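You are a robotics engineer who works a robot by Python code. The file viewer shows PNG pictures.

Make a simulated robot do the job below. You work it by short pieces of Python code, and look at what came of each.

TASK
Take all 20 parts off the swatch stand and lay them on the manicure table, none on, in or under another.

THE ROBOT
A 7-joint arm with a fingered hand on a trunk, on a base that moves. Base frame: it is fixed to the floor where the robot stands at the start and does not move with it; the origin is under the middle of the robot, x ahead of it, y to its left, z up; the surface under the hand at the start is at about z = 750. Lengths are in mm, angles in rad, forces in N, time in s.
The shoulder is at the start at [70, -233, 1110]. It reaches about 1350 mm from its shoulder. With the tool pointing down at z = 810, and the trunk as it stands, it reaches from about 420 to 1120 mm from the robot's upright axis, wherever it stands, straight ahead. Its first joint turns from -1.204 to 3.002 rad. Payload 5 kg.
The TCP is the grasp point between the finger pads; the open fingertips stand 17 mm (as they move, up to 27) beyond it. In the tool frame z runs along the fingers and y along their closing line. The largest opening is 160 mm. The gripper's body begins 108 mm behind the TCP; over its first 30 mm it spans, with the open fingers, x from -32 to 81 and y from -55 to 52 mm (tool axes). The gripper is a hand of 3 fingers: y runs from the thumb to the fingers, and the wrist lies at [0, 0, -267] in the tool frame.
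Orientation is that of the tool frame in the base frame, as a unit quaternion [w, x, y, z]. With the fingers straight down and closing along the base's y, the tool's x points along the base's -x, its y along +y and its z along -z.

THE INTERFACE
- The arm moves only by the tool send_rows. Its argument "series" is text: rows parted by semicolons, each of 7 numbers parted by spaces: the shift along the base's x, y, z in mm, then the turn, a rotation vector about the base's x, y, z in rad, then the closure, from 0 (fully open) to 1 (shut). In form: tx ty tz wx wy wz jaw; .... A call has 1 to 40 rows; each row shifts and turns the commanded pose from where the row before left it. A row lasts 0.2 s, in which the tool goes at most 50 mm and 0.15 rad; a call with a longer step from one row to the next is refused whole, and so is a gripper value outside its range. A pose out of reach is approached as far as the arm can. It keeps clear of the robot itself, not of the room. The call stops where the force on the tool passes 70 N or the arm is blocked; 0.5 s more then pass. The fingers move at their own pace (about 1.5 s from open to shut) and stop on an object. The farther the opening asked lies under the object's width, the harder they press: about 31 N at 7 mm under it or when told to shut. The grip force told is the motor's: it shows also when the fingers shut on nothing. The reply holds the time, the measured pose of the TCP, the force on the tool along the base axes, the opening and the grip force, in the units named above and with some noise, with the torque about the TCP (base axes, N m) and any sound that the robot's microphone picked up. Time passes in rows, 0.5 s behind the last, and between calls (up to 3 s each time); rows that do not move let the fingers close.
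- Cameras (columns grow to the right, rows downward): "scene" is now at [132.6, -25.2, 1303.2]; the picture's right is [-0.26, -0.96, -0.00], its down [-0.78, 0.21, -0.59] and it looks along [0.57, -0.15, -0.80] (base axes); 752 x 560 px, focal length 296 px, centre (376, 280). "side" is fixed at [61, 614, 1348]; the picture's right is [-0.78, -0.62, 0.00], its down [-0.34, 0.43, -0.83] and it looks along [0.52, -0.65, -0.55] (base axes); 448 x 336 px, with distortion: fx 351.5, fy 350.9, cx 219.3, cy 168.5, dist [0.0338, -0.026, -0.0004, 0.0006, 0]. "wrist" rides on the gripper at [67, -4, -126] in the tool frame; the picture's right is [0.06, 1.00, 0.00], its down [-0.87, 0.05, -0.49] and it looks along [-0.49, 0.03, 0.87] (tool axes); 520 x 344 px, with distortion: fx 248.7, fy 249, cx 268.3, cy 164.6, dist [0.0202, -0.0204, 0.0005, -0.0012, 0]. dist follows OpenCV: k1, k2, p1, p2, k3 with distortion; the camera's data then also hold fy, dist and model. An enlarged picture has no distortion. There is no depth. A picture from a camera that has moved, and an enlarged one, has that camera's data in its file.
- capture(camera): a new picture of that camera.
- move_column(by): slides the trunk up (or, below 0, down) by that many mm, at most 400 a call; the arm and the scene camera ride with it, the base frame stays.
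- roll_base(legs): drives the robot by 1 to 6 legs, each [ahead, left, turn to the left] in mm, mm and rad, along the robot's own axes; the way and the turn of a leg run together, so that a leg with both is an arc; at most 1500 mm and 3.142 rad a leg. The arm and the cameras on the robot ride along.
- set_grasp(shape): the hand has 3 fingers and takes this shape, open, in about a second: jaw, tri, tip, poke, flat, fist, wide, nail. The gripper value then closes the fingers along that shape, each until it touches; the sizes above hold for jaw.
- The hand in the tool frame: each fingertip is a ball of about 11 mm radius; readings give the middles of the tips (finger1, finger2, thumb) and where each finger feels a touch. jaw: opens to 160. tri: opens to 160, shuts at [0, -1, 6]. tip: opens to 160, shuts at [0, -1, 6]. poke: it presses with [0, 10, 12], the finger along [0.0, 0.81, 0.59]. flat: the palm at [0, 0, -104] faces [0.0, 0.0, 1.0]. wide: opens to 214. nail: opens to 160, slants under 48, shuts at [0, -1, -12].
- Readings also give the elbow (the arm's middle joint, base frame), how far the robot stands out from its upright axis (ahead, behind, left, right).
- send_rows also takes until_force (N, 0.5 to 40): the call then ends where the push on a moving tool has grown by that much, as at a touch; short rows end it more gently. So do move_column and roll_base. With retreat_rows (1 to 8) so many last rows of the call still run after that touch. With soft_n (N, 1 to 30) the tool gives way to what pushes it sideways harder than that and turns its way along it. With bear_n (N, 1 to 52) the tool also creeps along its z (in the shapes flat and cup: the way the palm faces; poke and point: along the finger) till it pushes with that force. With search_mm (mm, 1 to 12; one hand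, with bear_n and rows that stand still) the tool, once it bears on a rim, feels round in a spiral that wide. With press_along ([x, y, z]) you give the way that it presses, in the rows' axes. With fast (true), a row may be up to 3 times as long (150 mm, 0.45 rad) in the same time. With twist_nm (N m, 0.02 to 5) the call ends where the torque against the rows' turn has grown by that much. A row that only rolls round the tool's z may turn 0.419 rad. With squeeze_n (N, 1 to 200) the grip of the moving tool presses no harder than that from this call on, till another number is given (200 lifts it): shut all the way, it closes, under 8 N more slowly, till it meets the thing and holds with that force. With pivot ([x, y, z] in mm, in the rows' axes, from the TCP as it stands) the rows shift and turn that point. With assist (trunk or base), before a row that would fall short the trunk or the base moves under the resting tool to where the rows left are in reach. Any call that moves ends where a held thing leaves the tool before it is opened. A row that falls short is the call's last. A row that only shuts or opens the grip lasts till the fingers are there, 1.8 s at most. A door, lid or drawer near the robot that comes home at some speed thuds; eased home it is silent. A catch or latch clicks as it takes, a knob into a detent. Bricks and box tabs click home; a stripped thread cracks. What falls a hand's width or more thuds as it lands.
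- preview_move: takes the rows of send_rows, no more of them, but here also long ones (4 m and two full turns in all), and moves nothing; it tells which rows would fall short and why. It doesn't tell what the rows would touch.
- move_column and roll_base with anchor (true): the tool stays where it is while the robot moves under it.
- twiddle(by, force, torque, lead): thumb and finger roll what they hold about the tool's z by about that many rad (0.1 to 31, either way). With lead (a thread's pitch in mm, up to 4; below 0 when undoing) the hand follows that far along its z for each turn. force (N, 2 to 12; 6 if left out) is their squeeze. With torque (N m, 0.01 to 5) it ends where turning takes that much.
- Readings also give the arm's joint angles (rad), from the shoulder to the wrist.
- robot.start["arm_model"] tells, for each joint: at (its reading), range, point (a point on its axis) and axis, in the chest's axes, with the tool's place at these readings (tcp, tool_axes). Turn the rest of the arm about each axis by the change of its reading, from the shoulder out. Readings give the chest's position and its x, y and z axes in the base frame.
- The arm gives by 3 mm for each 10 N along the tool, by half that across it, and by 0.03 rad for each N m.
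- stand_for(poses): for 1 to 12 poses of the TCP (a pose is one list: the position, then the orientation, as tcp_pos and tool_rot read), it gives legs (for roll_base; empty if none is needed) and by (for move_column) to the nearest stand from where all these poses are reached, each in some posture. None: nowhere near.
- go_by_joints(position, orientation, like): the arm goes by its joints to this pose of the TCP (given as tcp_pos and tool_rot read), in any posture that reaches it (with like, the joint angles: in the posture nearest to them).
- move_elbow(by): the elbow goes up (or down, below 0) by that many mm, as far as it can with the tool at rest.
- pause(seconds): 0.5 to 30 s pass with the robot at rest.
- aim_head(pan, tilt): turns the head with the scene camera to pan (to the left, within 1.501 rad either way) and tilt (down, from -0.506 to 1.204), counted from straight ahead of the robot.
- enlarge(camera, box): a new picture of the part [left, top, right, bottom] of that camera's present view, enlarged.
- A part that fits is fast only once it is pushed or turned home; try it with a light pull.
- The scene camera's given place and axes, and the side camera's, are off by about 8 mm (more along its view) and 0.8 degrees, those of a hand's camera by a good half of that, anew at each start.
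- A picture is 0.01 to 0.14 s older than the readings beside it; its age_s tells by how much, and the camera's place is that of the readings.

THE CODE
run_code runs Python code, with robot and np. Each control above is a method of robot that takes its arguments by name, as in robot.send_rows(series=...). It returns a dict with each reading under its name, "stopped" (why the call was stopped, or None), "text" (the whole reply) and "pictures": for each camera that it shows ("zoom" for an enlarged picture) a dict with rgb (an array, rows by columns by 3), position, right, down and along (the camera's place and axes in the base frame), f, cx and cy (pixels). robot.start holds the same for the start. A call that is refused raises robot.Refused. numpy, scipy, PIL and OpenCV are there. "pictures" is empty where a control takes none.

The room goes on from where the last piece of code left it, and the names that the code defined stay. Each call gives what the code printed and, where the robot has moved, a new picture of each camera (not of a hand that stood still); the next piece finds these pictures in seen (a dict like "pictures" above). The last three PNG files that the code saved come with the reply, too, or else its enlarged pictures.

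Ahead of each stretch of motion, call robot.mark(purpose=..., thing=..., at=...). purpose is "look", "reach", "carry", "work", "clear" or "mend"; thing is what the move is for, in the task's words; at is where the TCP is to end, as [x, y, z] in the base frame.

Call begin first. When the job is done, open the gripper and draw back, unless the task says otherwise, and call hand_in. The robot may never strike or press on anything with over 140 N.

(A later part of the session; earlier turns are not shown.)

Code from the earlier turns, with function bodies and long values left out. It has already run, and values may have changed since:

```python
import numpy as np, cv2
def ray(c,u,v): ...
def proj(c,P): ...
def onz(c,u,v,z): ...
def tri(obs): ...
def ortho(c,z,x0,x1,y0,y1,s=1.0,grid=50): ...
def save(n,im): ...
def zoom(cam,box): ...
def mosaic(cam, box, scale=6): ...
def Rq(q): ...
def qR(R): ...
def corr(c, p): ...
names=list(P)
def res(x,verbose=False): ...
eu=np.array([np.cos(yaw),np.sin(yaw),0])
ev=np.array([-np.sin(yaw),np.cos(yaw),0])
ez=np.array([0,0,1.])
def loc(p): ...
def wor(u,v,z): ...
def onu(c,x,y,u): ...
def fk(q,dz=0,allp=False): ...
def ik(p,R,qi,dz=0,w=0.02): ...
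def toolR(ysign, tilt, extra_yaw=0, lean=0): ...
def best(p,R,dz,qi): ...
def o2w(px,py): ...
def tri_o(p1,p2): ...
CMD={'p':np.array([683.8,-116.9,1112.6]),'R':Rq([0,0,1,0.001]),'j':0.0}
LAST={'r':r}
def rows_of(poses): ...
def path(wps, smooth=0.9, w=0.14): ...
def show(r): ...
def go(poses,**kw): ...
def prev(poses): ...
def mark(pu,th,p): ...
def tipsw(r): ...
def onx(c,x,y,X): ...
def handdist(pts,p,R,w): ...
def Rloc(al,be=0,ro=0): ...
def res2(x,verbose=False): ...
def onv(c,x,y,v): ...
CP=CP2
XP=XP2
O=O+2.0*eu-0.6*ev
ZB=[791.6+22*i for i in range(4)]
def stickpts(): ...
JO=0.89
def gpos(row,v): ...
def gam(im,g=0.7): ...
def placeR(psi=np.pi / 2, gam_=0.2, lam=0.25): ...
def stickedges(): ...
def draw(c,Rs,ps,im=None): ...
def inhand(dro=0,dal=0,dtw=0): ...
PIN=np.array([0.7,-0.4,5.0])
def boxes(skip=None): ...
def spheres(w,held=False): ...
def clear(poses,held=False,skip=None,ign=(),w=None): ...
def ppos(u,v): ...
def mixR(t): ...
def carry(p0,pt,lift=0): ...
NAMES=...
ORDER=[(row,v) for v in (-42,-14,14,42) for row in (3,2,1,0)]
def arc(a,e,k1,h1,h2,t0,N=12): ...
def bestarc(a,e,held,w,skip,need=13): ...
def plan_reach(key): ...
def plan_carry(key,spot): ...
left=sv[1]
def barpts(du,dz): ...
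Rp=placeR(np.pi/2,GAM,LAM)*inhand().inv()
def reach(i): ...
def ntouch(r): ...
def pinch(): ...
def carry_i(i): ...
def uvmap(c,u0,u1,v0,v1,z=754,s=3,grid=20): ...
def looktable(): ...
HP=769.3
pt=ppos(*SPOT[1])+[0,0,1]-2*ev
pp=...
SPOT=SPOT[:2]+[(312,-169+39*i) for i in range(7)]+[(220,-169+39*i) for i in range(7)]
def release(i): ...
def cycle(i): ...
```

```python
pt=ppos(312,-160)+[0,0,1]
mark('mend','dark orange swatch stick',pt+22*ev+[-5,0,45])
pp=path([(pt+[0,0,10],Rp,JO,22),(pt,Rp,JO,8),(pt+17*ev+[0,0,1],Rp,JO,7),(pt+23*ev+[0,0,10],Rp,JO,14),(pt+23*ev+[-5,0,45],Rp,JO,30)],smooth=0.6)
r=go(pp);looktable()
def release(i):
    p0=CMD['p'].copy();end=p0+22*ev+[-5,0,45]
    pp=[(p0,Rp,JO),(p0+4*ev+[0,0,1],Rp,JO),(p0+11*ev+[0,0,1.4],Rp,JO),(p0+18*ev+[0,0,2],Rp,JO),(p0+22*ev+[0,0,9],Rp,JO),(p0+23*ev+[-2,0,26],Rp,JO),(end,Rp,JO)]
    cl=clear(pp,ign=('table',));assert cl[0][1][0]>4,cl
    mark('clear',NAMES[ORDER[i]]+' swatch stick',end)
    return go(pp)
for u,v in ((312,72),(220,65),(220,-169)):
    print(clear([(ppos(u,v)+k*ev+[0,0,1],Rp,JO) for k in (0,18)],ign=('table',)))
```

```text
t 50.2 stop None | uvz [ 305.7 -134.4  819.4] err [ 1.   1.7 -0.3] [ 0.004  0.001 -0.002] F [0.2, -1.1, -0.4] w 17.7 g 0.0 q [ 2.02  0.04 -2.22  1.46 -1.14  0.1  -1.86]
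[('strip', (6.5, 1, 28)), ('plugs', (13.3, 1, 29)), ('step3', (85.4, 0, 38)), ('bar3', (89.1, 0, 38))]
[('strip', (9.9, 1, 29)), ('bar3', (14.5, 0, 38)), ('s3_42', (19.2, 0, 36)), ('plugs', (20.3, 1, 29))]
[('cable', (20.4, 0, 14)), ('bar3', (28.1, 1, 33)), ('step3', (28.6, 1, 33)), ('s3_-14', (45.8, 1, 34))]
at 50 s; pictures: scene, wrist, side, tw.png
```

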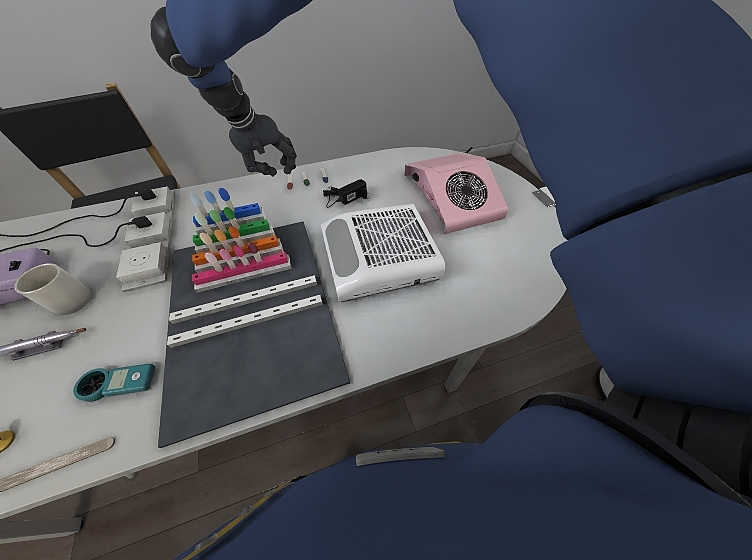

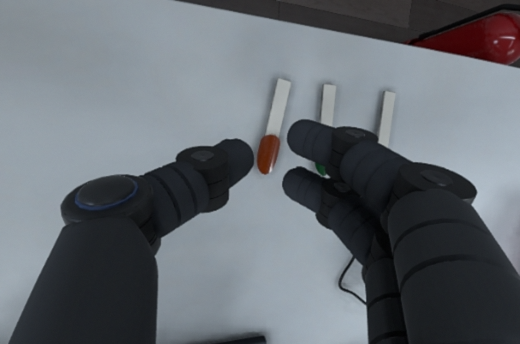

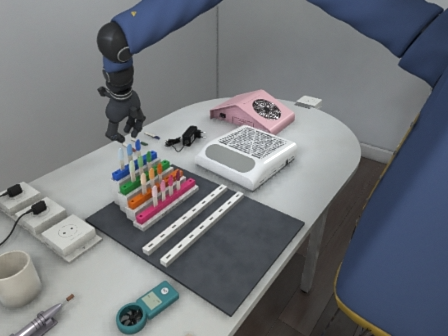

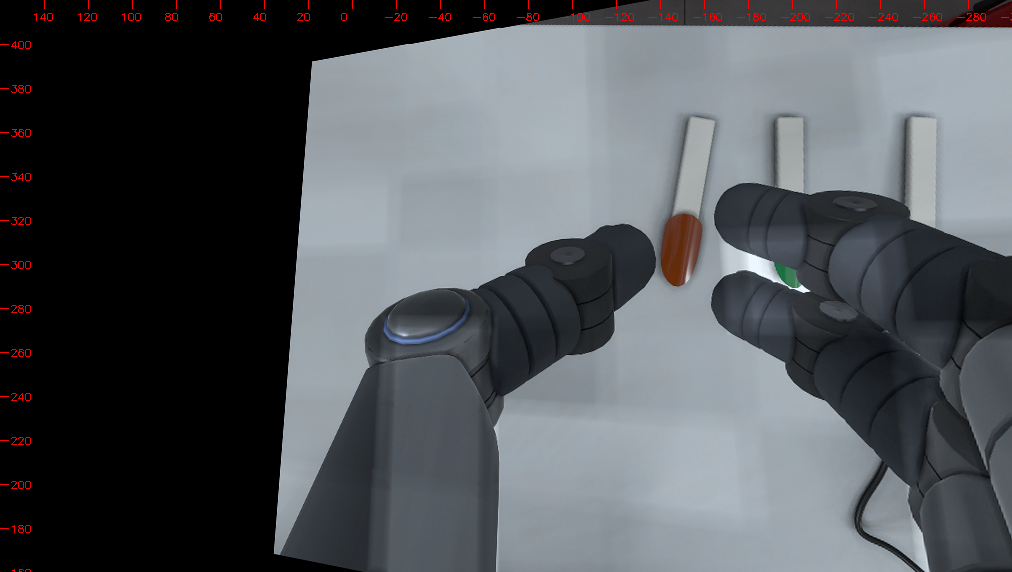

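```python
SPOT=SPOT[:3]+[(312,-117+37*i) for i in range(6)]+[(220,-169+39*i) for i in range(7)]
_b=boxes
def boxes(skip=None):
    Bx=_b(skip);Bx['dust']=((-150,-455,750),(80,-240,823));Bx['dust2']=((-150,-455,750),(80,-188,811));return Bx
cycle(3);looktable()
```

```text
== 3 dark pink
t 54.6 stop None | uvz [ -2.4 -44.4 833. ] err [-1.9  1.2 -2.2] [ 0.004  0.002 -0.005] F [1.0, -0.2, -0.1] w 17.3 g 0.0 q [ 1.41  0.74 -1.51  2.05 -0.69  0.33 -0.3 ]
  tips [[-22.4, -8.6, 27.0], [-21.5, 8.5, 52.5], [17.1, 3.9, 37.7]]
CHECK reach [-1.12011466  0.69607605 -3.4368612 ]
at 55 s; pictures: scene, wrist, side, tw.png
```

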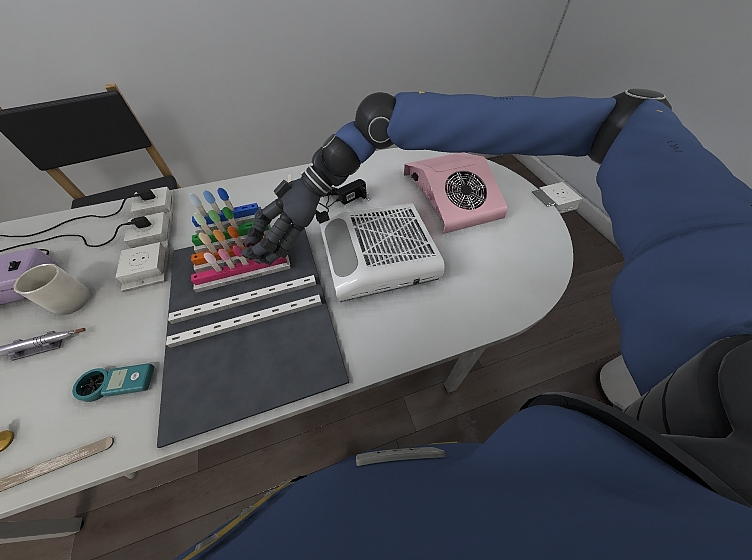

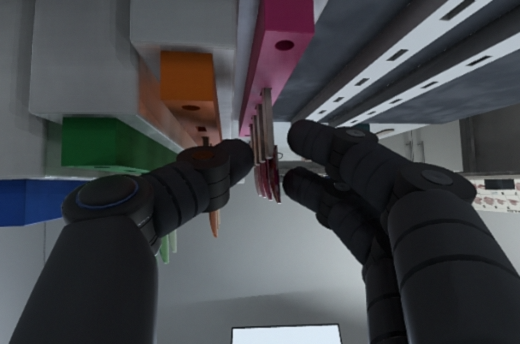

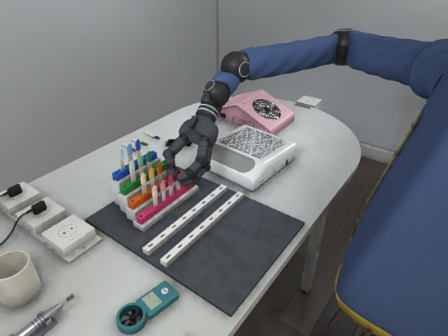

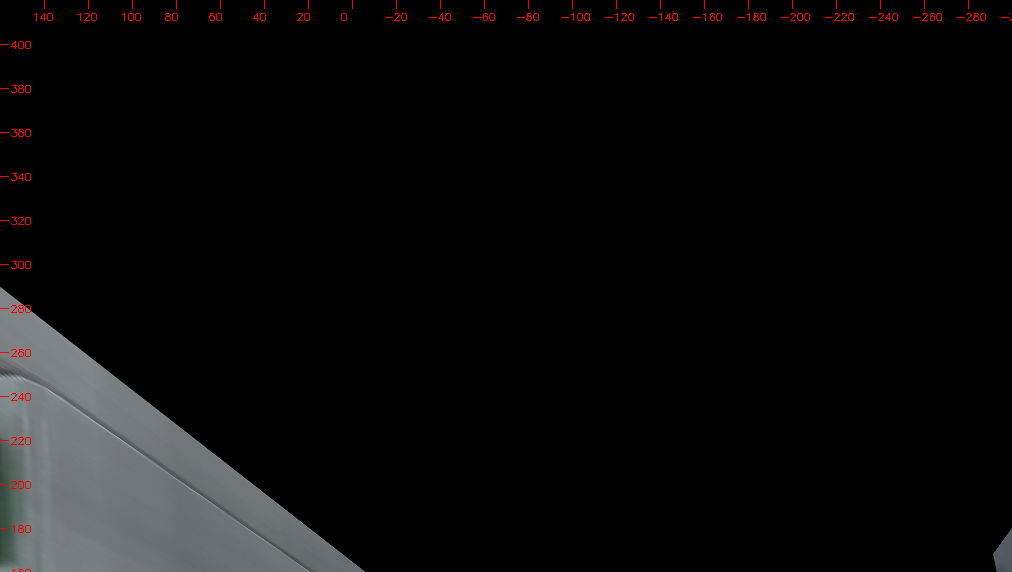

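```python
BIAS=np.array([1.0,-0.3,0.3])
def finish(i):
    global HP
    key=ORDER[i];r=pinch()
    if ntouch(r)<3: print('CHECK pinch');return False
    h=loc(np.array(r['tcp_pos'])+Rq(r['tool_rot']).apply(PIN))[2]-ZB[key[0]];HP=769.3+0.22*(min(h,43)-41);print('  h',h.round(1))
    r=carry_i(i)
    if r['stopped'] or ntouch(r)<3 or np.linalg.norm(r['contact_force'])>6: print('CHECK carry');return False
    r=release(i)
    return not r['stopped']
def cycle(i):
    print('==',i,NAMES[ORDER[i]])
    r,tp=reach(i)
    dev=tp.mean(0)-[-7.8,0.6,42.5]
    if r['stopped'] or np.abs(dev[:2]).max()>3 or abs(dev[2])>4 or np.linalg.norm(r['contact_force'])>3: print('CHECK reach',dev);return False
    return finish(i)
finish(3);looktable()
```

```text
t 55.9 stop None | uvz [ -2.1 -44.6 833.1] err [-1.6  1.  -2.1] [ 0.006  0.    -0.006] F [0.2, -0.1, -0.3] w 1.8 g 7.8 q [ 1.41  0.74 -1.51  2.05 -0.69  0.33 -0.3 ]
  touch [[10.4, 3.5, 5.3], [-13.4, 3.2, 1.7], [1.2, -1.2, 6.2]] elbow [505.6, -585.4, 1043.8]
  h 38.2
t 60.9 stop None | uvz [ 309.5 -114.2  772.2] err [-0.1  2.1 -0.9] [ 0.004  0.003 -0.004] F [-0.9, 0.7, 1.9] w 1.4 g 8.3 q [ 1.97 -0.02 -2.26  1.42 -1.1   0.09 -1.83]
  touch [[11.7, 4.5, 6.4], [-13.8, 3.7, 2.8], [-1.0, -3.6, 9.1]] pinch z 767.8 elbow [596.2, -193.0, 1306.3]
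t 63.6 stop None | uvz [303.3 -93.4 817.3] err [-1.3  0.6 -0.8] [ 0.006  0.003 -0.002] F [0.2, -0.2, -0.3] w 18.6 g 0.0 q [ 2.02 -0.03 -2.22  1.41 -1.14  0.13 -1.83]
at 64 s; pictures: scene, wrist, side, tw.png
```

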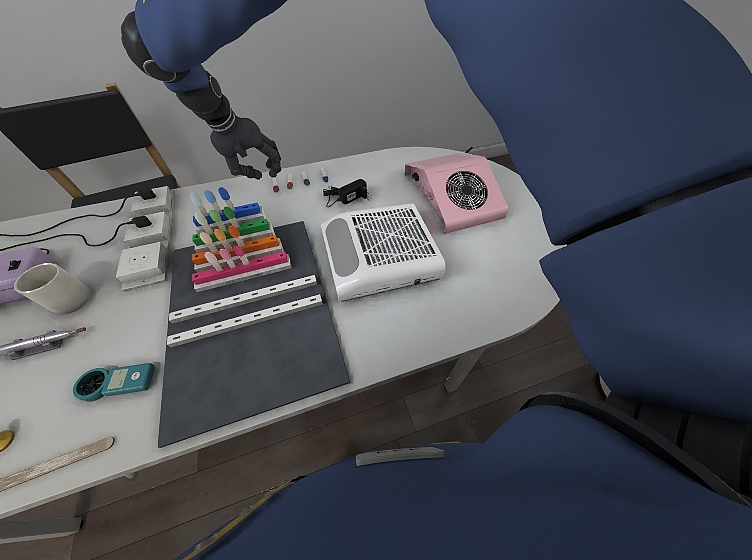

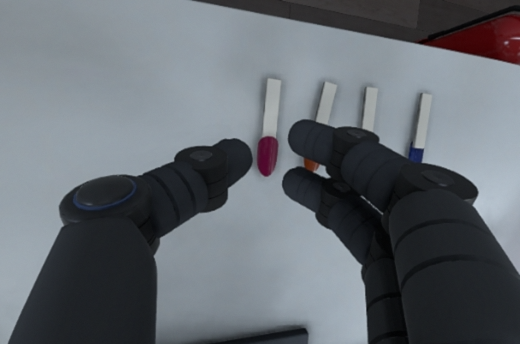

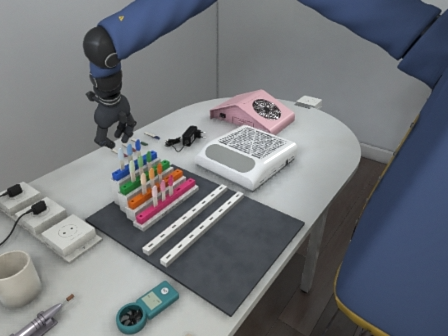

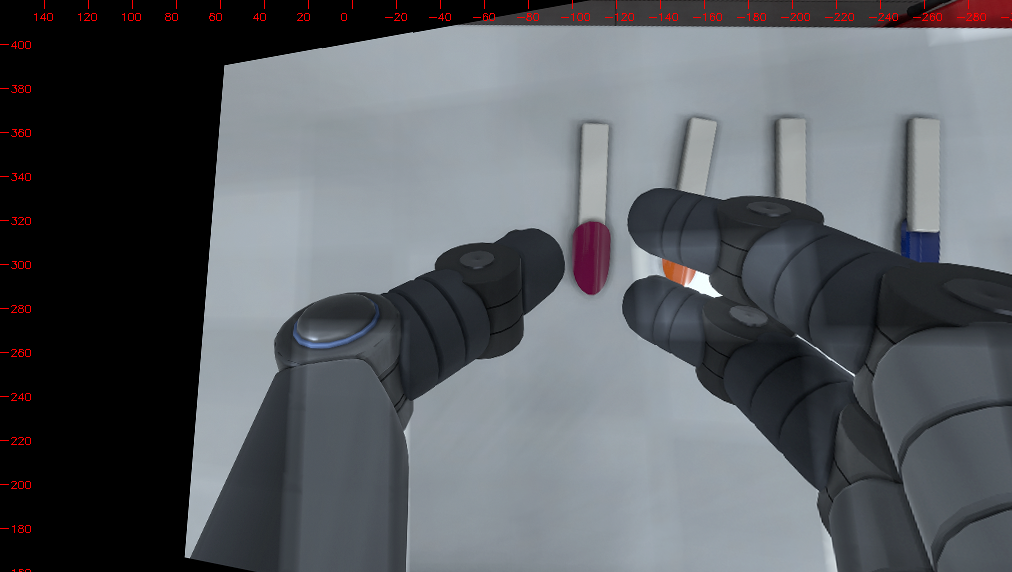

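```python
def finish(i):
    global HP
    key=ORDER[i];r=pinch()
    if ntouch(r)<3: print('CHECK pinch');return False
    h=loc(np.array(r['tcp_pos'])+Rq(r['tool_rot']).apply(PIN))[2]-ZB[key[0]];HP=769.6+0.22*max(0,min(h,44)-41);print('  h',h.round(1))
    r=carry_i(i)
    if r['stopped'] or ntouch(r)<3 or np.linalg.norm(r['contact_force'])>6: print('CHECK carry');return False
    r=release(i)
    return not r['stopped']
def laid_ok(i):
    # width of the stem just laid, seen from the wrist camera: about 12 mm when flat
    c=corr(mosaic('wrist',[200,50,340,190],scale=3),CP[2]);u,v=SPOT[i]
    im=uvmap(c,u+22,u+44,v-22,v+32,s=3,grid=1000).astype(float)
    m=(im[...,0]-im[...,2]);prof=np.median(m[25:],0)[35:] if False else np.median(m,0)
    on=prof>(np.median(prof)+np.max(prof))/2
    w=on.sum()/3;ctr=v+32-np.mean(np.nonzero(on)[0])/3
    print('  stem width',round(w,1),'at v',round(ctr,1),'contrast',round(prof.max()-np.median(prof),1));return w>9.5
print(laid_ok(3))
for i in (4,5):
    if not (cycle(i) and laid_ok(i)):break
looktable()
```

```text
stem width 13.0 at v -109.3 contrast 12.0
True
== 4 blue
t 68.1 stop None | uvz [108.4 -17.9 901.5] err [ 1.1  1.1 -1. ] [ 0.005  0.002 -0.   ] F [0.2, -0.7, 0.0] w 17.7 g 0.0 q [ 1.46  0.6  -1.4   1.79 -0.83  0.46 -0.33]
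  tips [[-19.7, -9.5, 30.4], [-19.0, 7.6, 55.5], [19.7, 2.4, 39.5]]
t 69.4 stop None | uvz [108.7 -18.1 901.6] err [ 1.4  0.9 -0.9] [ 0.008  0.001 -0.004] F [1.2, 1.1, 0.5] w 0.0 g 8.5 q [ 1.46  0.6  -1.4   1.79 -0.83  0.46 -0.33]
  touch [[10.9, 3.3, 8.1], [-12.9, 2.8, 3.0], [2.1, -2.8, 8.2]] elbow [550.4, -520.9, 1059.3]
  h 40.7
t 74.3 stop None | uvz [309.1 -77.3 772.9] err [-0.6  2.  -1.1] [ 0.004 -0.001 -0.004] F [0.7, 0.0, 0.6] w 0.0 g 7.6 q [ 1.95 -0.07 -2.24  1.36 -1.13  0.09 -1.82]
  touch [[11.7, 5.2, 8.9], [-13.1, 1.2, 5.5], [3.0, -2.2, 7.2]] pinch z 768.5 elbow [597.3, -162.9, 1297.8]
t 77.0 stop None | uvz [303.4 -56.  817. ] err [-1.2  0.9 -2. ] [ 0.006 -0.001 -0.004] F [0.3, -0.5, -1.2] w 18.3 g 0.1 q [ 2.   -0.09 -2.2   1.36 -1.17  0.14 -1.82]
  stem width 14.3 at v -94.7 contrast 11.0
== 5 green
t 81.4 stop None | uvz [ 71.8 -16.1 877.4] err [ 0.3  2.9 -3.1] [0.006 0.    0.   ] F [-0.2, 1.0, -0.2] w 18.5 g 0.1 q [ 1.42  0.63 -1.41  1.87 -0.8   0.4  -0.32]
  tips [[-21.4, -7.8, 27.2], [-20.3, 8.7, 53.1], [19.5, 4.7, 37.1]]
t 82.9 stop None | uvz [ 71.9 -16.1 877.2] err [ 0.4  2.9 -3.3] [0.006 0.    0.   ] F [0.1, -0.2, 0.8] w 1.5 g 7.4 q [ 1.42  0.63 -1.41  1.88 -0.8   0.4  -0.32]
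  touch [[11.5, 3.0, 6.0], [-13.1, 3.1, 1.9], [1.4, -2.7, 6.5]] elbow [539.5, -535.3, 1046.2]
  h 38.3
t 87.8 stop None | uvz [308.  -40.6 773.3] err [-1.6  1.6 -0.7] [ 0.006  0.003 -0.004] F [-0.3, -0.8, 0.9] w 1.2 g 7.9 q [ 1.94 -0.12 -2.22  1.31 -1.14  0.12 -1.82]
  touch [[11.9, 2.7, 7.3], [-13.0, 2.3, 3.0], [1.4, -1.3, 5.9]] pinch z 768.9 elbow [594.4, -136.4, 1286.3]
t 90.6 stop None | uvz [302.9 -18.1 816. ] err [-1.8  1.9 -3. ] [ 0.006  0.003 -0.004] F [-0.4, 0.3, -1.0] w 17.4 g 0.0 q [ 1.98 -0.15 -2.19  1.29 -1.18  0.16 -1.83]
  stem width 13.0 at v -34.3 contrast 14.0
at 91 s; pictures: scene, wrist, side, tw.png
```

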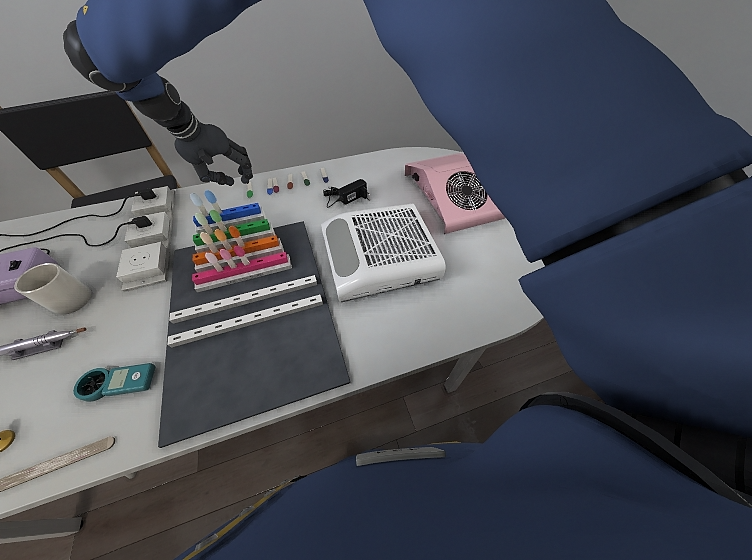

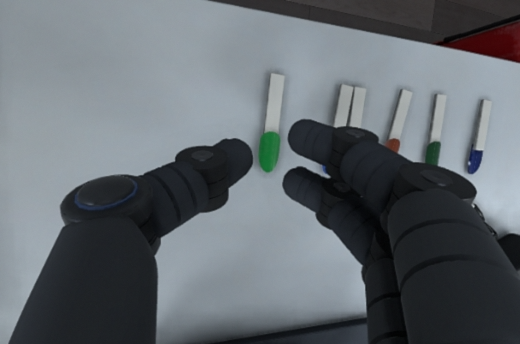

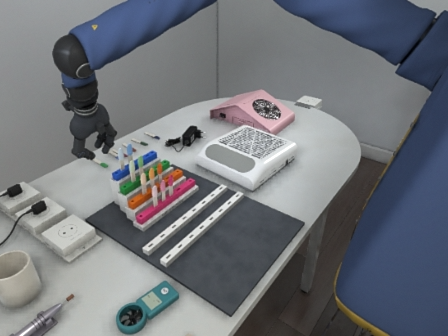

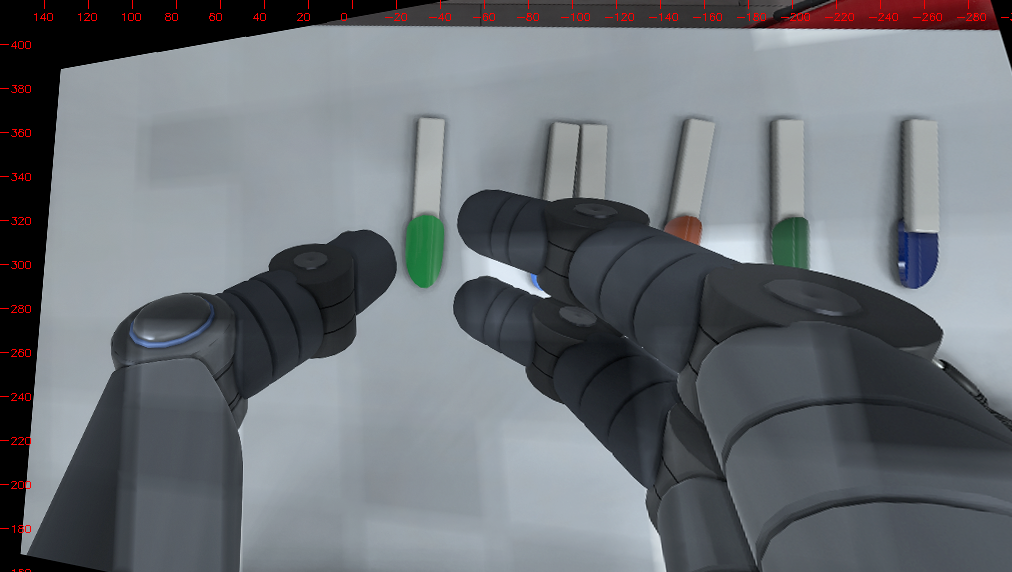

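```python
A1=mosaic('scene',[235,160,335,215],scale=9);save('b1.png',gam(A1['rgb']))
A3=mosaic('wrist',[310,75,400,180],scale=8);save('b3.png',gam(A3['rgb']))
save('b2.png',uvmap(corr(A1,CP[0]),270,390,-180,-10,s=5))
```

```text
at 91 s; pictures: b1.png, b3.png, b2.png
```

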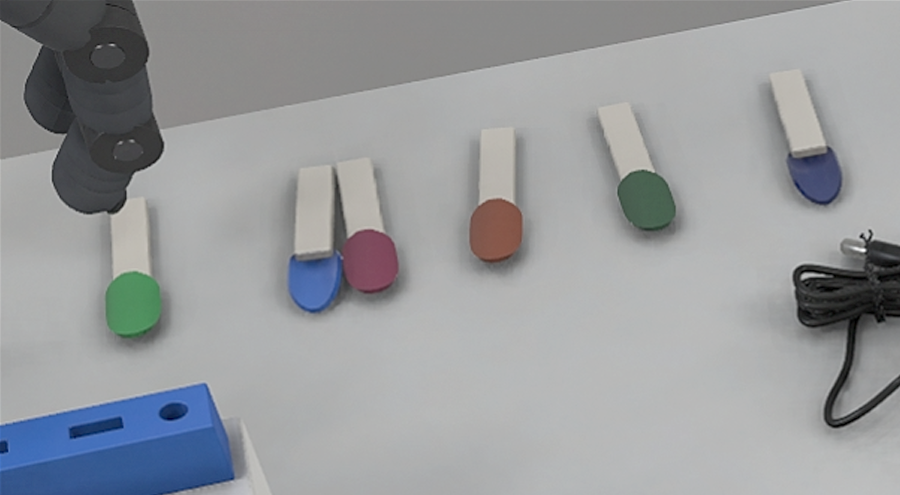

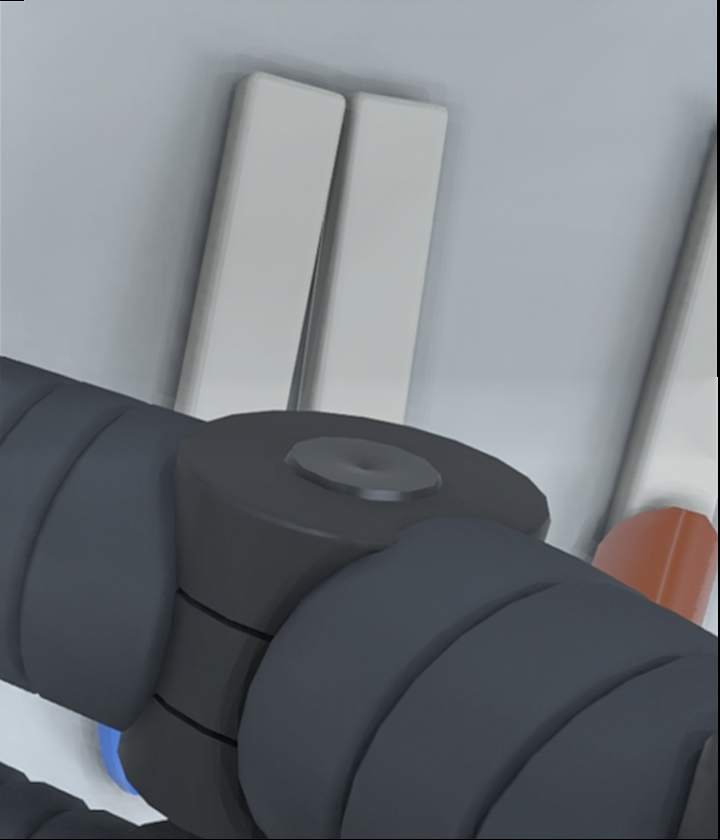

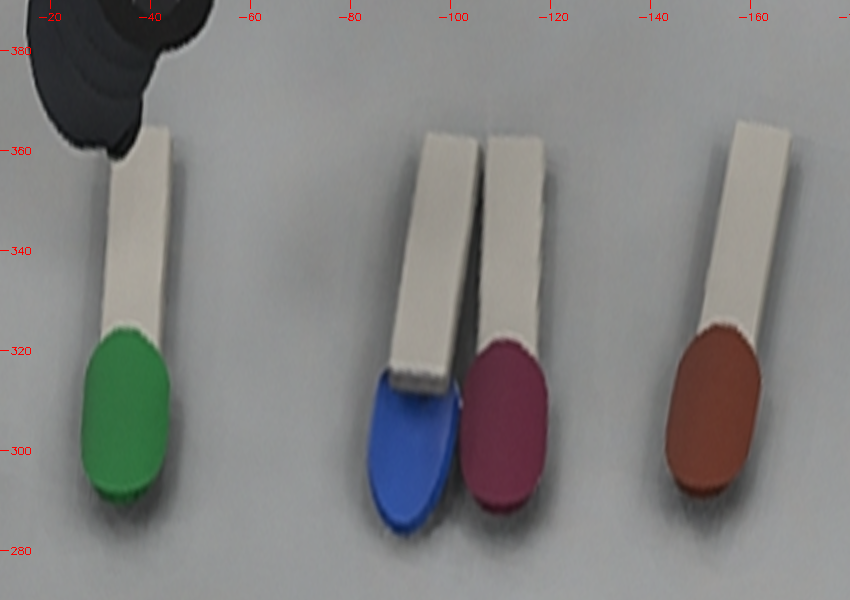

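```python
BIAS=np.array([0.7,-1.3,1.3])
LAID={}
def laid_ok(i):
    c=corr(mosaic('wrist',[200,50,350,190],scale=3),CP[2]);u,v=SPOT[i]
    U,V=np.meshgrid(np.arange(u+22,u+44,1/3),np.arange(v-27,v+32,1/3),indexing='ij')
    uv=proj(c,O+U[...,None]*eu+V[...,None]*ev+754*ez).astype(np.float32)
    im=cv2.remap(c['rgb'],uv[...,0],uv[...,1],cv2.INTER_LINEAR).astype(float)
    prof=np.median(im[...,0]-im[...,2],0);br=np.median(im[...,1],0)
    on=(prof>(np.median(prof)+np.max(prof[br>100]))/2)&(br>100)
    w=on.sum()/3;ctr=V[0][on].mean();LAID[i]=ctr
    print('  stem width',round(w,1),'at v',round(ctr,1),'offset',round(ctr-v,1));return 9.5<w<17
SPOT[6]=(312,8)
if cycle(6) and laid_ok(6):
    SPOT[7]=(312,LAID[6]+42)
    cycle(7) and laid_ok(7)
looktable()
```

```text
== 6 orange
t 95.0 stop None | uvz [ 34.5 -19.  857.5] err [-0.5  0.9 -2. ] [0.005 0.001 0.001] F [0.2, -1.2, 0.3] w 17.4 g 0.1 q [ 1.38  0.66 -1.41  1.96 -0.78  0.35 -0.31]
  tips [[-21.7, -11.0, 29.8], [-21.0, 6.4, 54.1], [18.5, 2.1, 39.2]]
t 96.5 stop None | uvz [ 34.5 -18.8 857.6] err [-0.5  1.1 -1.9] [ 0.005 -0.001 -0.   ] F [1.0, 0.1, 0.4] w 0.0 g 6.1 q [ 1.38  0.67 -1.41  1.96 -0.78  0.35 -0.31]
  touch [[11.1, 1.7, 7.9], [-13.3, 3.5, 2.6], [2.6, -2.5, 8.3]] elbow [524.7, -551.1, 1033.5]
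  h 40.6
t 101.6 stop None | uvz [307.8  11.8 773.3] err [-1.9  3.  -0.7] [ 0.004  0.005 -0.003] F [-0.7, -0.1, 1.3] w 0.3 g 8.4 q [ 1.91 -0.2  -2.2   1.21 -1.18  0.14 -1.83]
  touch [[13.4, 2.0, 9.0], [-12.8, 2.1, 3.6], [4.5, -2.0, 6.8]] pinch z 768.9 elbow [588.6, -88.7, 1273.0]
t 104.3 stop None | uvz [303.6  33.4 815. ] err [-1.1  2.3 -4. ] [ 0.006  0.006 -0.001] F [-0.3, 0.4, -0.4] w 17.5 g 0.0 q [ 1.95 -0.23 -2.17  1.19 -1.22  0.19 -1.84]
  stem width 12.0 at v 13.5 offset 5.5
== 7 pink
t 108.7 stop None | uvz [ -2.3 -17.4 835.3] err [-1.4  2.5 -2.2] [0.006 0.    0.   ] F [0.0, 0.7, -0.1] w 17.5 g 0.1 q [ 1.39  0.69 -1.48  2.04 -0.72  0.29 -0.29]
  tips [[-21.3, -9.2, 29.7], [-21.2, 7.7, 54.6], [17.8, 2.9, 39.0]]
t 110.0 stop None | uvz [ -2.  -17.4 835.1] err [-1.1  2.5 -2.4] [0.004 0.    0.   ] F [-0.3, -0.1, -0.6] w 1.8 g 5.9 q [ 1.39  0.69 -1.48  2.04 -0.72  0.29 -0.29]
  touch [[11.3, 3.5, 8.2], [-13.9, 5.3, 1.8], [1.9, -2.0, 7.1]] elbow [519.8, -562.5, 1028.5]
  h 40.1
t 115.1 stop None | uvz [309.8  57.7 771. ] err [ 0.2  1.5 -3. ] [ 0.002  0.003 -0.003] F [-0.2, 0.6, 3.3] w 1.6 g 8.4 q [ 1.88 -0.29 -2.2   1.11 -1.2   0.17 -1.84]
  touch [[12.3, 4.8, 8.2], [-13.1, 2.9, 3.3], [0.9, -3.5, 9.8]] pinch z 766.6 elbow [585.3, -43.3, 1258.7]
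t 118.6 stop None | uvz [304.1  80.1 814.2] err [-0.6  1.6 -4.8] [ 0.002  0.005 -0.001] F [-0.2, 0.6, -0.3] w 17.6 g 0.0 q [ 1.93 -0.31 -2.17  1.08 -1.24  0.22 -1.86]
  stem width 12.0 at v 63.0 offset 7.5
at 119 s; pictures: scene, wrist, side, tw.png
```

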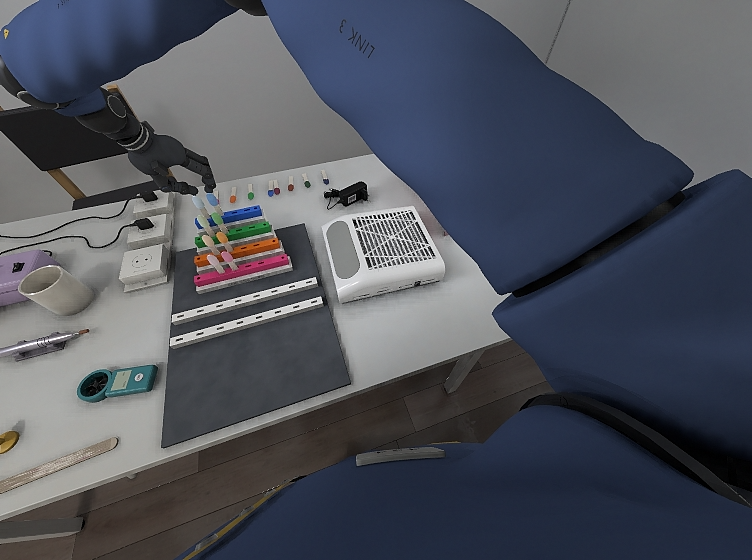

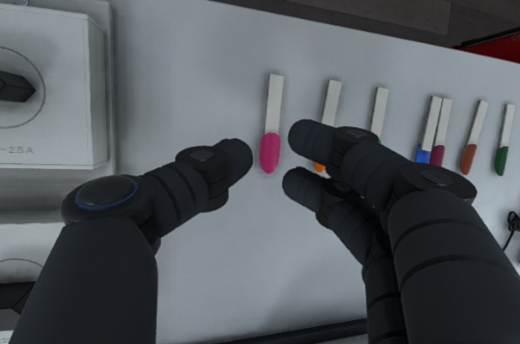

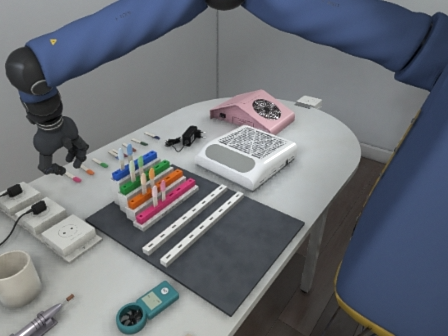

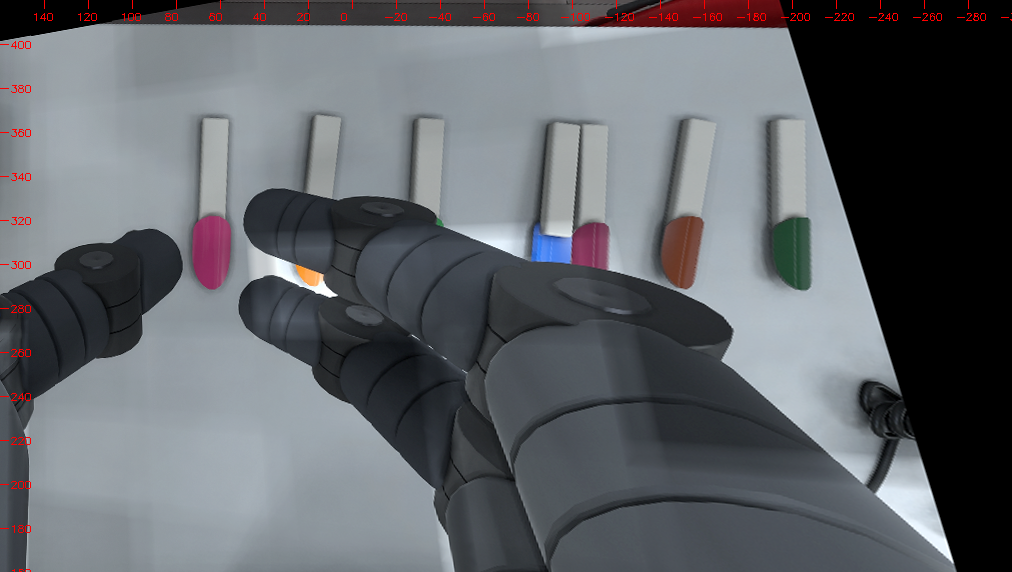

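```python
print(LAST['r']['text'])
s=robot.capture(camera='scene')['pictures']['scene'];print({k:v for k,v in s.items() if k!='rgb'})
A1=mosaic('scene',[165,150,345,330],scale=5);c=corr(A1,CP[0]);im=gam(A1['rgb']).copy()
for k in names[:8]+['ra0','ra7','rb0','rb7']:
    u=proj(c,XP[k]);cv2.drawMarker(im,(int(u[0]),int(u[1])),(255,255,0),0,9,1)
save('b1.png',im)
```

```text
time: 118.6
tcp_pos: [917.5, 242.0, 814.2]
tool_rot: [0.117, 0.975, 0.048, 0.181]
contact_force: [-0.2, 0.6, -0.3]
ft_torque: [0.0, -0.01, 0.03]
gripper_width: 17.6
grasp_force: 0.0
shape: tip
fingertips: [[15.0, 18.3, 6.1], [-15.2, 18.9, 5.8], [0.3, -21.2, 4.9]]
joint angles: [1.93, -0.314, -2.173, 1.08, -1.237, 0.216, -1.857]
elbow: [572.5, -27.3, 1280.3]
joints allow a turn about the tool's z of: [4.887, -1.222]
trunk travel left (down, up): [-504.0, 436.0]
robot x, y, heading: [-0.4, -0.2, 0.001]
stands out: [950.0, 280.0, 380.0, 320.0]
chest position: [5.5, -0.7, 1116.2]
chest axes: [[1.0, 0.0, -0.0052], [0.0, 1.0, 0.0], [0.0052, 0.0, 1.0]]
head pan, tilt: [-0.265, 0.93]
{'position': array([ 134.1,  -21. , 1309.4]), 'right': array([-0.2627, -0.9649,  0.0014]), 'down': array([-0.777 ,  0.2107, -0.5932]), 'along': array([ 0.5721, -0.1569, -0.8051]), 'f': 295.8, 'cx': 376.0, 'cy': 280.0, 'age_s': 0.03}
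at 119 s; pictures: b1.png
```

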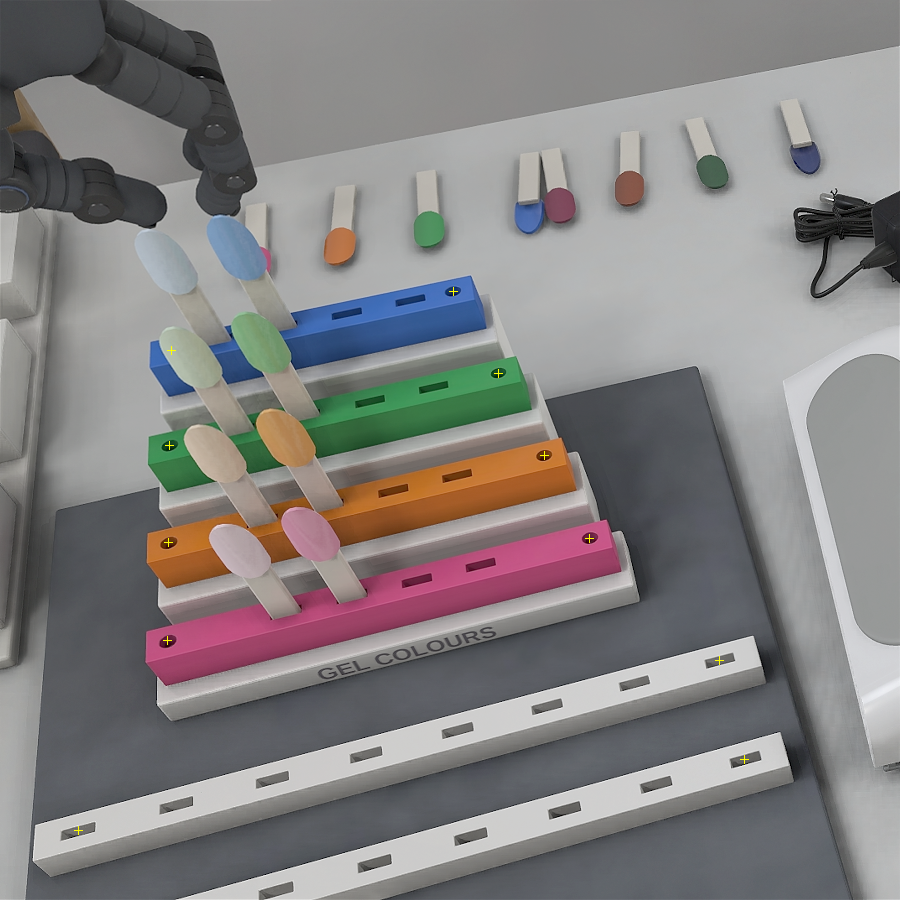

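```python
def carry_i(i):
    key=ORDER[i];pp,pt,pa,cl=plan_carry(key,SPOT[i])
    cl=clear(pp[5:],True,key,ign=('table',));assert cl[0][1][0]>6,cl
    pv=robot.preview_move(series=rows_of(pp))['text']
    assert pv.startswith('every row is in reach'),pv
    mark('carry',NAMES[key]+' swatch stick',pt)
    r=go(pp);left.discard(key);print('  touch',r.get('touch'),'pinch z',(np.array(r['tcp_pos'])+Rq(r['tool_rot']).apply(PIN))[2].round(1),'elbow',r['elbow']);return r
def finish(i):
    global HP
    key=ORDER[i];r=pinch()
    if ntouch(r)<3: print('CHECK pinch');return False
    h=loc(np.array(r['tcp_pos'])+Rq(r['tool_rot']).apply(PIN))[2]-ZB[key[0]]
    HP=769.6+0.22*max(0,min(h,44)-41)+np.interp(SPOT[i][1],[-100,0,60],[0.3,0.8,2.0]);print('  h',h.round(1))
    r=carry_i(i)
    if r['stopped'] or ntouch(r)<3 or np.linalg.norm(r['contact_force'])>6: print('CHECK carry');return False
    r=release(i)
    return not r['stopped']
BIAS=np.array([0.8,-1.3,2.0])
SPOT[8]=(312,-372);SPOT[9]=(312,-322)
for s_ in SPOT[8:10]:print(clear([(ppos(*s_)+k*ev,Rp,JO) for k in (0,18)],ign=('table',))[:2],best(ppos(*s_),Rp,0,np.array(LAST['r']['joint angles'])))
def looktable(v0=-300,v1=160):
    c=corr(mosaic('wrist',[0,0,520,344],scale=2),CP[2]);save('tw.png',gam(uvmap(c,160,420,v0,v1,s=2.2),0.85))
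if cycle(8) and laid_ok(8):
    SPOT[9]=(312,min(-318,LAID[8]+44))
    cycle(9) and laid_ok(9)
looktable(-480,-100)
```

```text
[('cable', (33.8, 1, 29)), ('adapter', (35.8, 1, 30))] (array([ 1.92760907,  0.4195788 , -2.18982279,  1.56407151, -1.1345376 ,
       -0.1111811 , -2.12419424]), np.float64(0.33154240436549776))
[('adapter', (31.9, 1, 18)), ('cable', (33.5, 1, 27))] (array([ 1.93228904,  0.34007277, -2.19731939,  1.55109623, -1.13594889,
       -0.08656961, -2.05829734]), np.float64(0.33013111218218194))
== 8 light blue
t 123.7 stop None | uvz [105.9   8.3 902.3] err [-1.1  0.1 -1.9] [ 0.008  0.004 -0.013] F [0.2, -0.2, 0.4] w 17.6 g 0.0 q [ 1.43  0.56 -1.38  1.78 -0.84  0.42 -0.32]
  tips [[-21.2, -11.0, 30.4], [-21.5, 5.3, 55.9], [18.2, 0.5, 40.0]]
t 125.2 stop None | uvz [106.2   8.1 902.3] err [-0.8  0.  -1.9] [ 0.009  0.    -0.011] F [0.3, 0.1, -0.5] w 0.9 g 5.5 q [ 1.43  0.56 -1.38  1.78 -0.84  0.42 -0.32]
  touch [[10.6, 3.2, 7.3], [-13.3, 5.1, 2.1], [3.6, -2.2, 8.5]] elbow [561.9, -503.2, 1056.1]
  h 41.4
t 130.3 stop None | uvz [ 309.2 -369.6  773.2] err [-0.5  1.7 -1.2] [ 0.007  0.007 -0.007] F [0.0, -0.6, 3.4] w 0.1 g 7.2 q [ 1.93  0.42 -2.19  1.58 -1.14 -0.11 -2.11]
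  touch [[11.9, 2.8, 8.3], [-11.9, 1.9, 3.6], [0.8, -4.2, 8.1]] pinch z 768.8 elbow [569.9, -435.3, 1278.0]
t 133.5 stop None | uvz [ 302.9 -345.9  815.5] err [-1.8  3.  -3.9] [ 0.007  0.009 -0.007] F [-0.7, 0.2, -0.4] w 19.5 g 0.1 q [ 1.97  0.4  -2.15  1.59 -1.2  -0.07 -2.08]
  stem width 12.3 at v -365.3 offset 6.7
== 9 light green
t 138.5 stop None | uvz [ 69.4   9.7 880.8] err [-1.7  1.5 -1.4] [ 0.007  0.006 -0.008] F [-0.2, -0.3, -0.4] w 19.5 g 0.1 q [ 1.42  0.6  -1.41  1.87 -0.79  0.37 -0.29]
  tips [[-23.0, -9.8, 31.2], [-22.0, 6.6, 56.5], [17.6, 2.1, 41.0]]
t 139.8 stop None | uvz [ 69.4   9.6 880.9] err [-1.7  1.4 -1.3] [ 0.007  0.006 -0.008] F [1.4, -0.1, 0.0] w 1.5 g 4.1 q [ 1.42  0.6  -1.41  1.87 -0.79  0.37 -0.29]
  touch [[11.9, 1.4, 8.3], [-13.6, 0.7, 1.3], [2.4, -5.1, 8.9]] elbow [550.2, -515.3, 1048.0]
  h 42.0
t 144.7 stop None | uvz [ 307.8 -318.6  772.7] err [-1.8  2.  -1.8] [ 0.007  0.005 -0.006] F [0.2, -0.6, 0.7] w 0.0 g 5.9 q [ 1.92  0.35 -2.16  1.56 -1.17 -0.11 -2.05]
  touch [[12.8, 1.4, 9.0], [-12.4, -3.2, 5.2], [2.7, -2.9, 3.8]] pinch z 768.3 elbow [583.0, -397.1, 1279.0]
t 147.4 stop None | uvz [ 301.5 -296.7  817.5] err [-3.2  1.5 -2. ] [ 0.006  0.005 -0.004] F [0.3, -0.4, 0.5] w 16.8 g 0.0 q [ 1.96  0.33 -2.13  1.57 -1.22 -0.07 -2.03]
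  stem width 13.3 at v -333.5 offset -12.1
at 147 s; pictures: scene, wrist, side, tw.png
```

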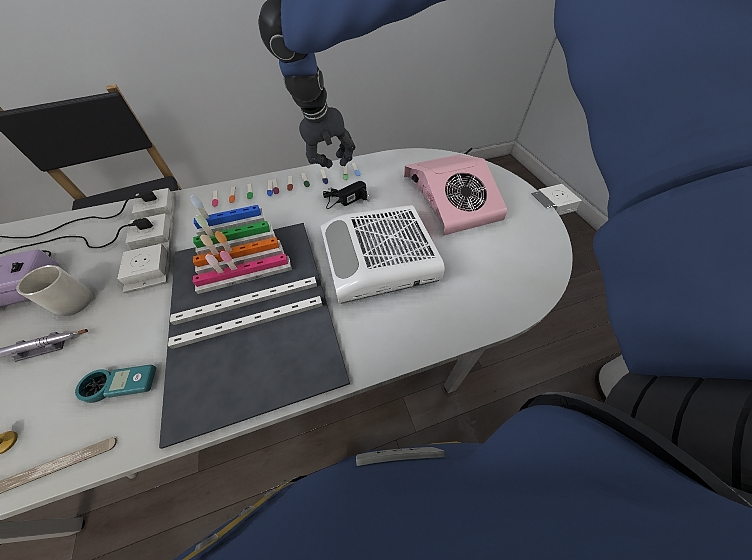

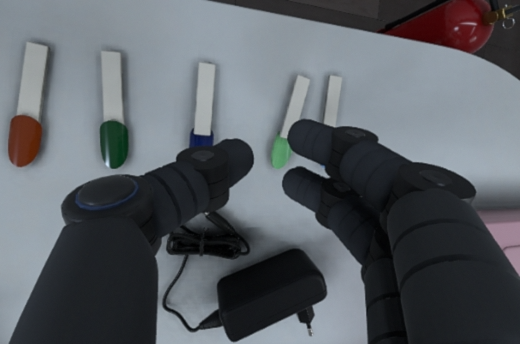

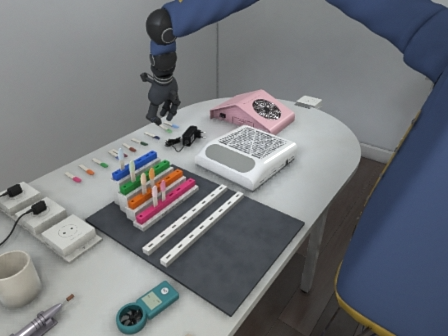

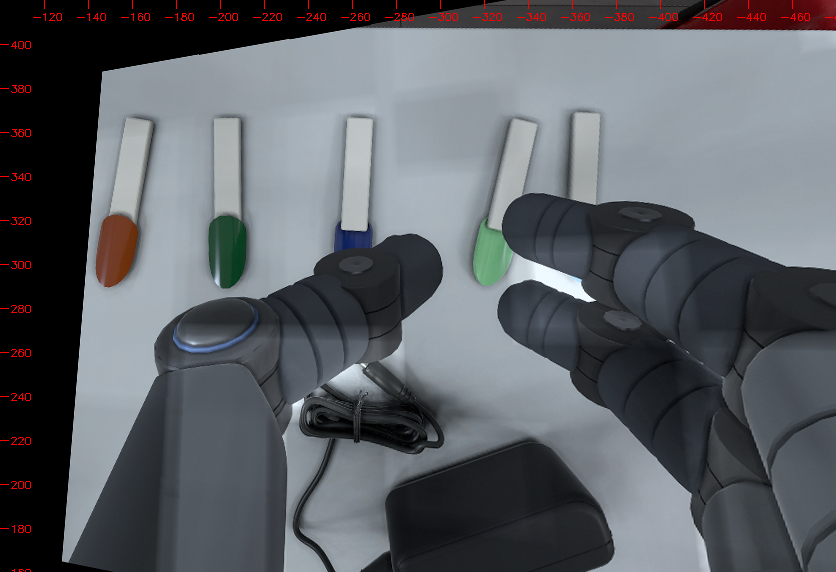

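```python
BIAS=np.array([1.6,0.3,0.3])
SPOT[10]=(220,-176)
print(clear([(ppos(*SPOT[10])+k*ev,Rp,JO) for k in (0,18)],ign=('table',))[:2])
if cycle(10) and laid_ok(10):
    SPOT[11]=(220,LAID[10]+43)
    cycle(11) and laid_ok(11)
looktable()
```

```text
[('cable', (14.4, 0, 14)), ('step3', (31.4, 1, 33))]
== 10 light orange
t 151.8 stop None | uvz [ 34.8  10.8 857.5] err [-1.2  1.1 -1. ] [ 0.008  0.005 -0.009] F [-0.1, 0.2, 0.2] w 17.3 g 0.0 q [ 1.38  0.62 -1.42  1.95 -0.76  0.31 -0.28]
  tips [[-21.1, -8.8, 30.0], [-20.5, 8.1, 54.6], [19.0, 4.1, 39.3]]
t 153.1 stop None | uvz [ 34.8  10.7 857.6] err [-1.1  1.  -0.9] [ 0.01   0.004 -0.01 ] F [0.3, -0.2, -0.1] w 2.3 g 7.8 q [ 1.38  0.62 -1.42  1.95 -0.76  0.31 -0.28]
  touch [[10.9, 2.0, 6.8], [-13.3, 2.3, 2.1], [1.4, -2.7, 6.7]] elbow [538.6, -530.1, 1030.9]
  h 40.7
t 157.9 stop None | uvz [ 215.5 -174.4  771.9] err [-2.1  0.8 -2.4] [ 0.005  0.007 -0.007] F [0.2, 0.7, 1.4] w 1.8 g 8.5 q [ 1.98  0.15 -2.18  1.72 -1.18 -0.06 -1.72]
  touch [[11.9, 3.7, 7.6], [-12.8, 2.4, 2.8], [0.8, -3.9, 8.7]] pinch z 767.5 elbow [588.8, -288.6, 1317.6]
t 160.6 stop None | uvz [ 210.6 -149.5  816.4] err [-2.1  3.4 -2.9] [ 0.004  0.007 -0.005] F [0.4, 0.0, 0.1] w 17.9 g 0.0 q [ 2.03  0.14 -2.13  1.72 -1.23 -0.01 -1.71]
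  stem width 12.3 at v -166.7 offset 9.3
== 11 light pink
t 165.1 stop None | uvz [ -3.4  10.5 833.6] err [-3.4  0.7 -2.9] [ 0.011  0.01  -0.011] F [-0.9, -1.4, 0.0] w 17.9 g 0.0 q [ 1.4   0.65 -1.51  2.02 -0.68  0.27 -0.25]
  tips [[-23.5, -9.2, 27.3], [-23.4, 7.1, 53.0], [17.1, 3.5, 37.4]]
t 166.5 stop None | uvz [ -3.1  10.3 833.5] err [-3.1  0.5 -3. ] [ 0.011  0.008 -0.011] F [-0.1, 0.5, -0.2] w 2.4 g 8.6 q [ 1.4   0.65 -1.51  2.02 -0.68  0.26 -0.25]
  touch [[12.0, 2.4, 5.7], [-13.2, 2.9, 1.8], [1.7, -2.7, 5.8]] elbow [534.3, -542.9, 1035.3]
  h 38.6
t 171.4 stop None | uvz [ 216.7 -121.5  772.2] err [-0.9  1.4 -2.1] [ 0.005  0.007 -0.009] F [1.0, 0.8, 4.3] w 0.4 g 8.3 q [ 1.98  0.06 -2.17  1.67 -1.18 -0.02 -1.68]
  touch [[12.7, 2.3, 6.2], [-13.1, 2.1, 3.3], [-2.0, -5.1, 9.3]] pinch z 767.8 elbow [592.2, -238.7, 1318.2]
t 174.1 stop None | uvz [210.5 -98.5 815.8] err [-2.2  2.1 -3.5] [ 0.005  0.007 -0.009] F [0.7, -0.3, 0.5] w 17.0 g 0.0 q [ 2.03  0.04 -2.14  1.66 -1.22  0.04 -1.67]
  stem width 12.3 at v -112.7 offset 11.0
at 174 s; pictures: scene, wrist, side, tw.png
```

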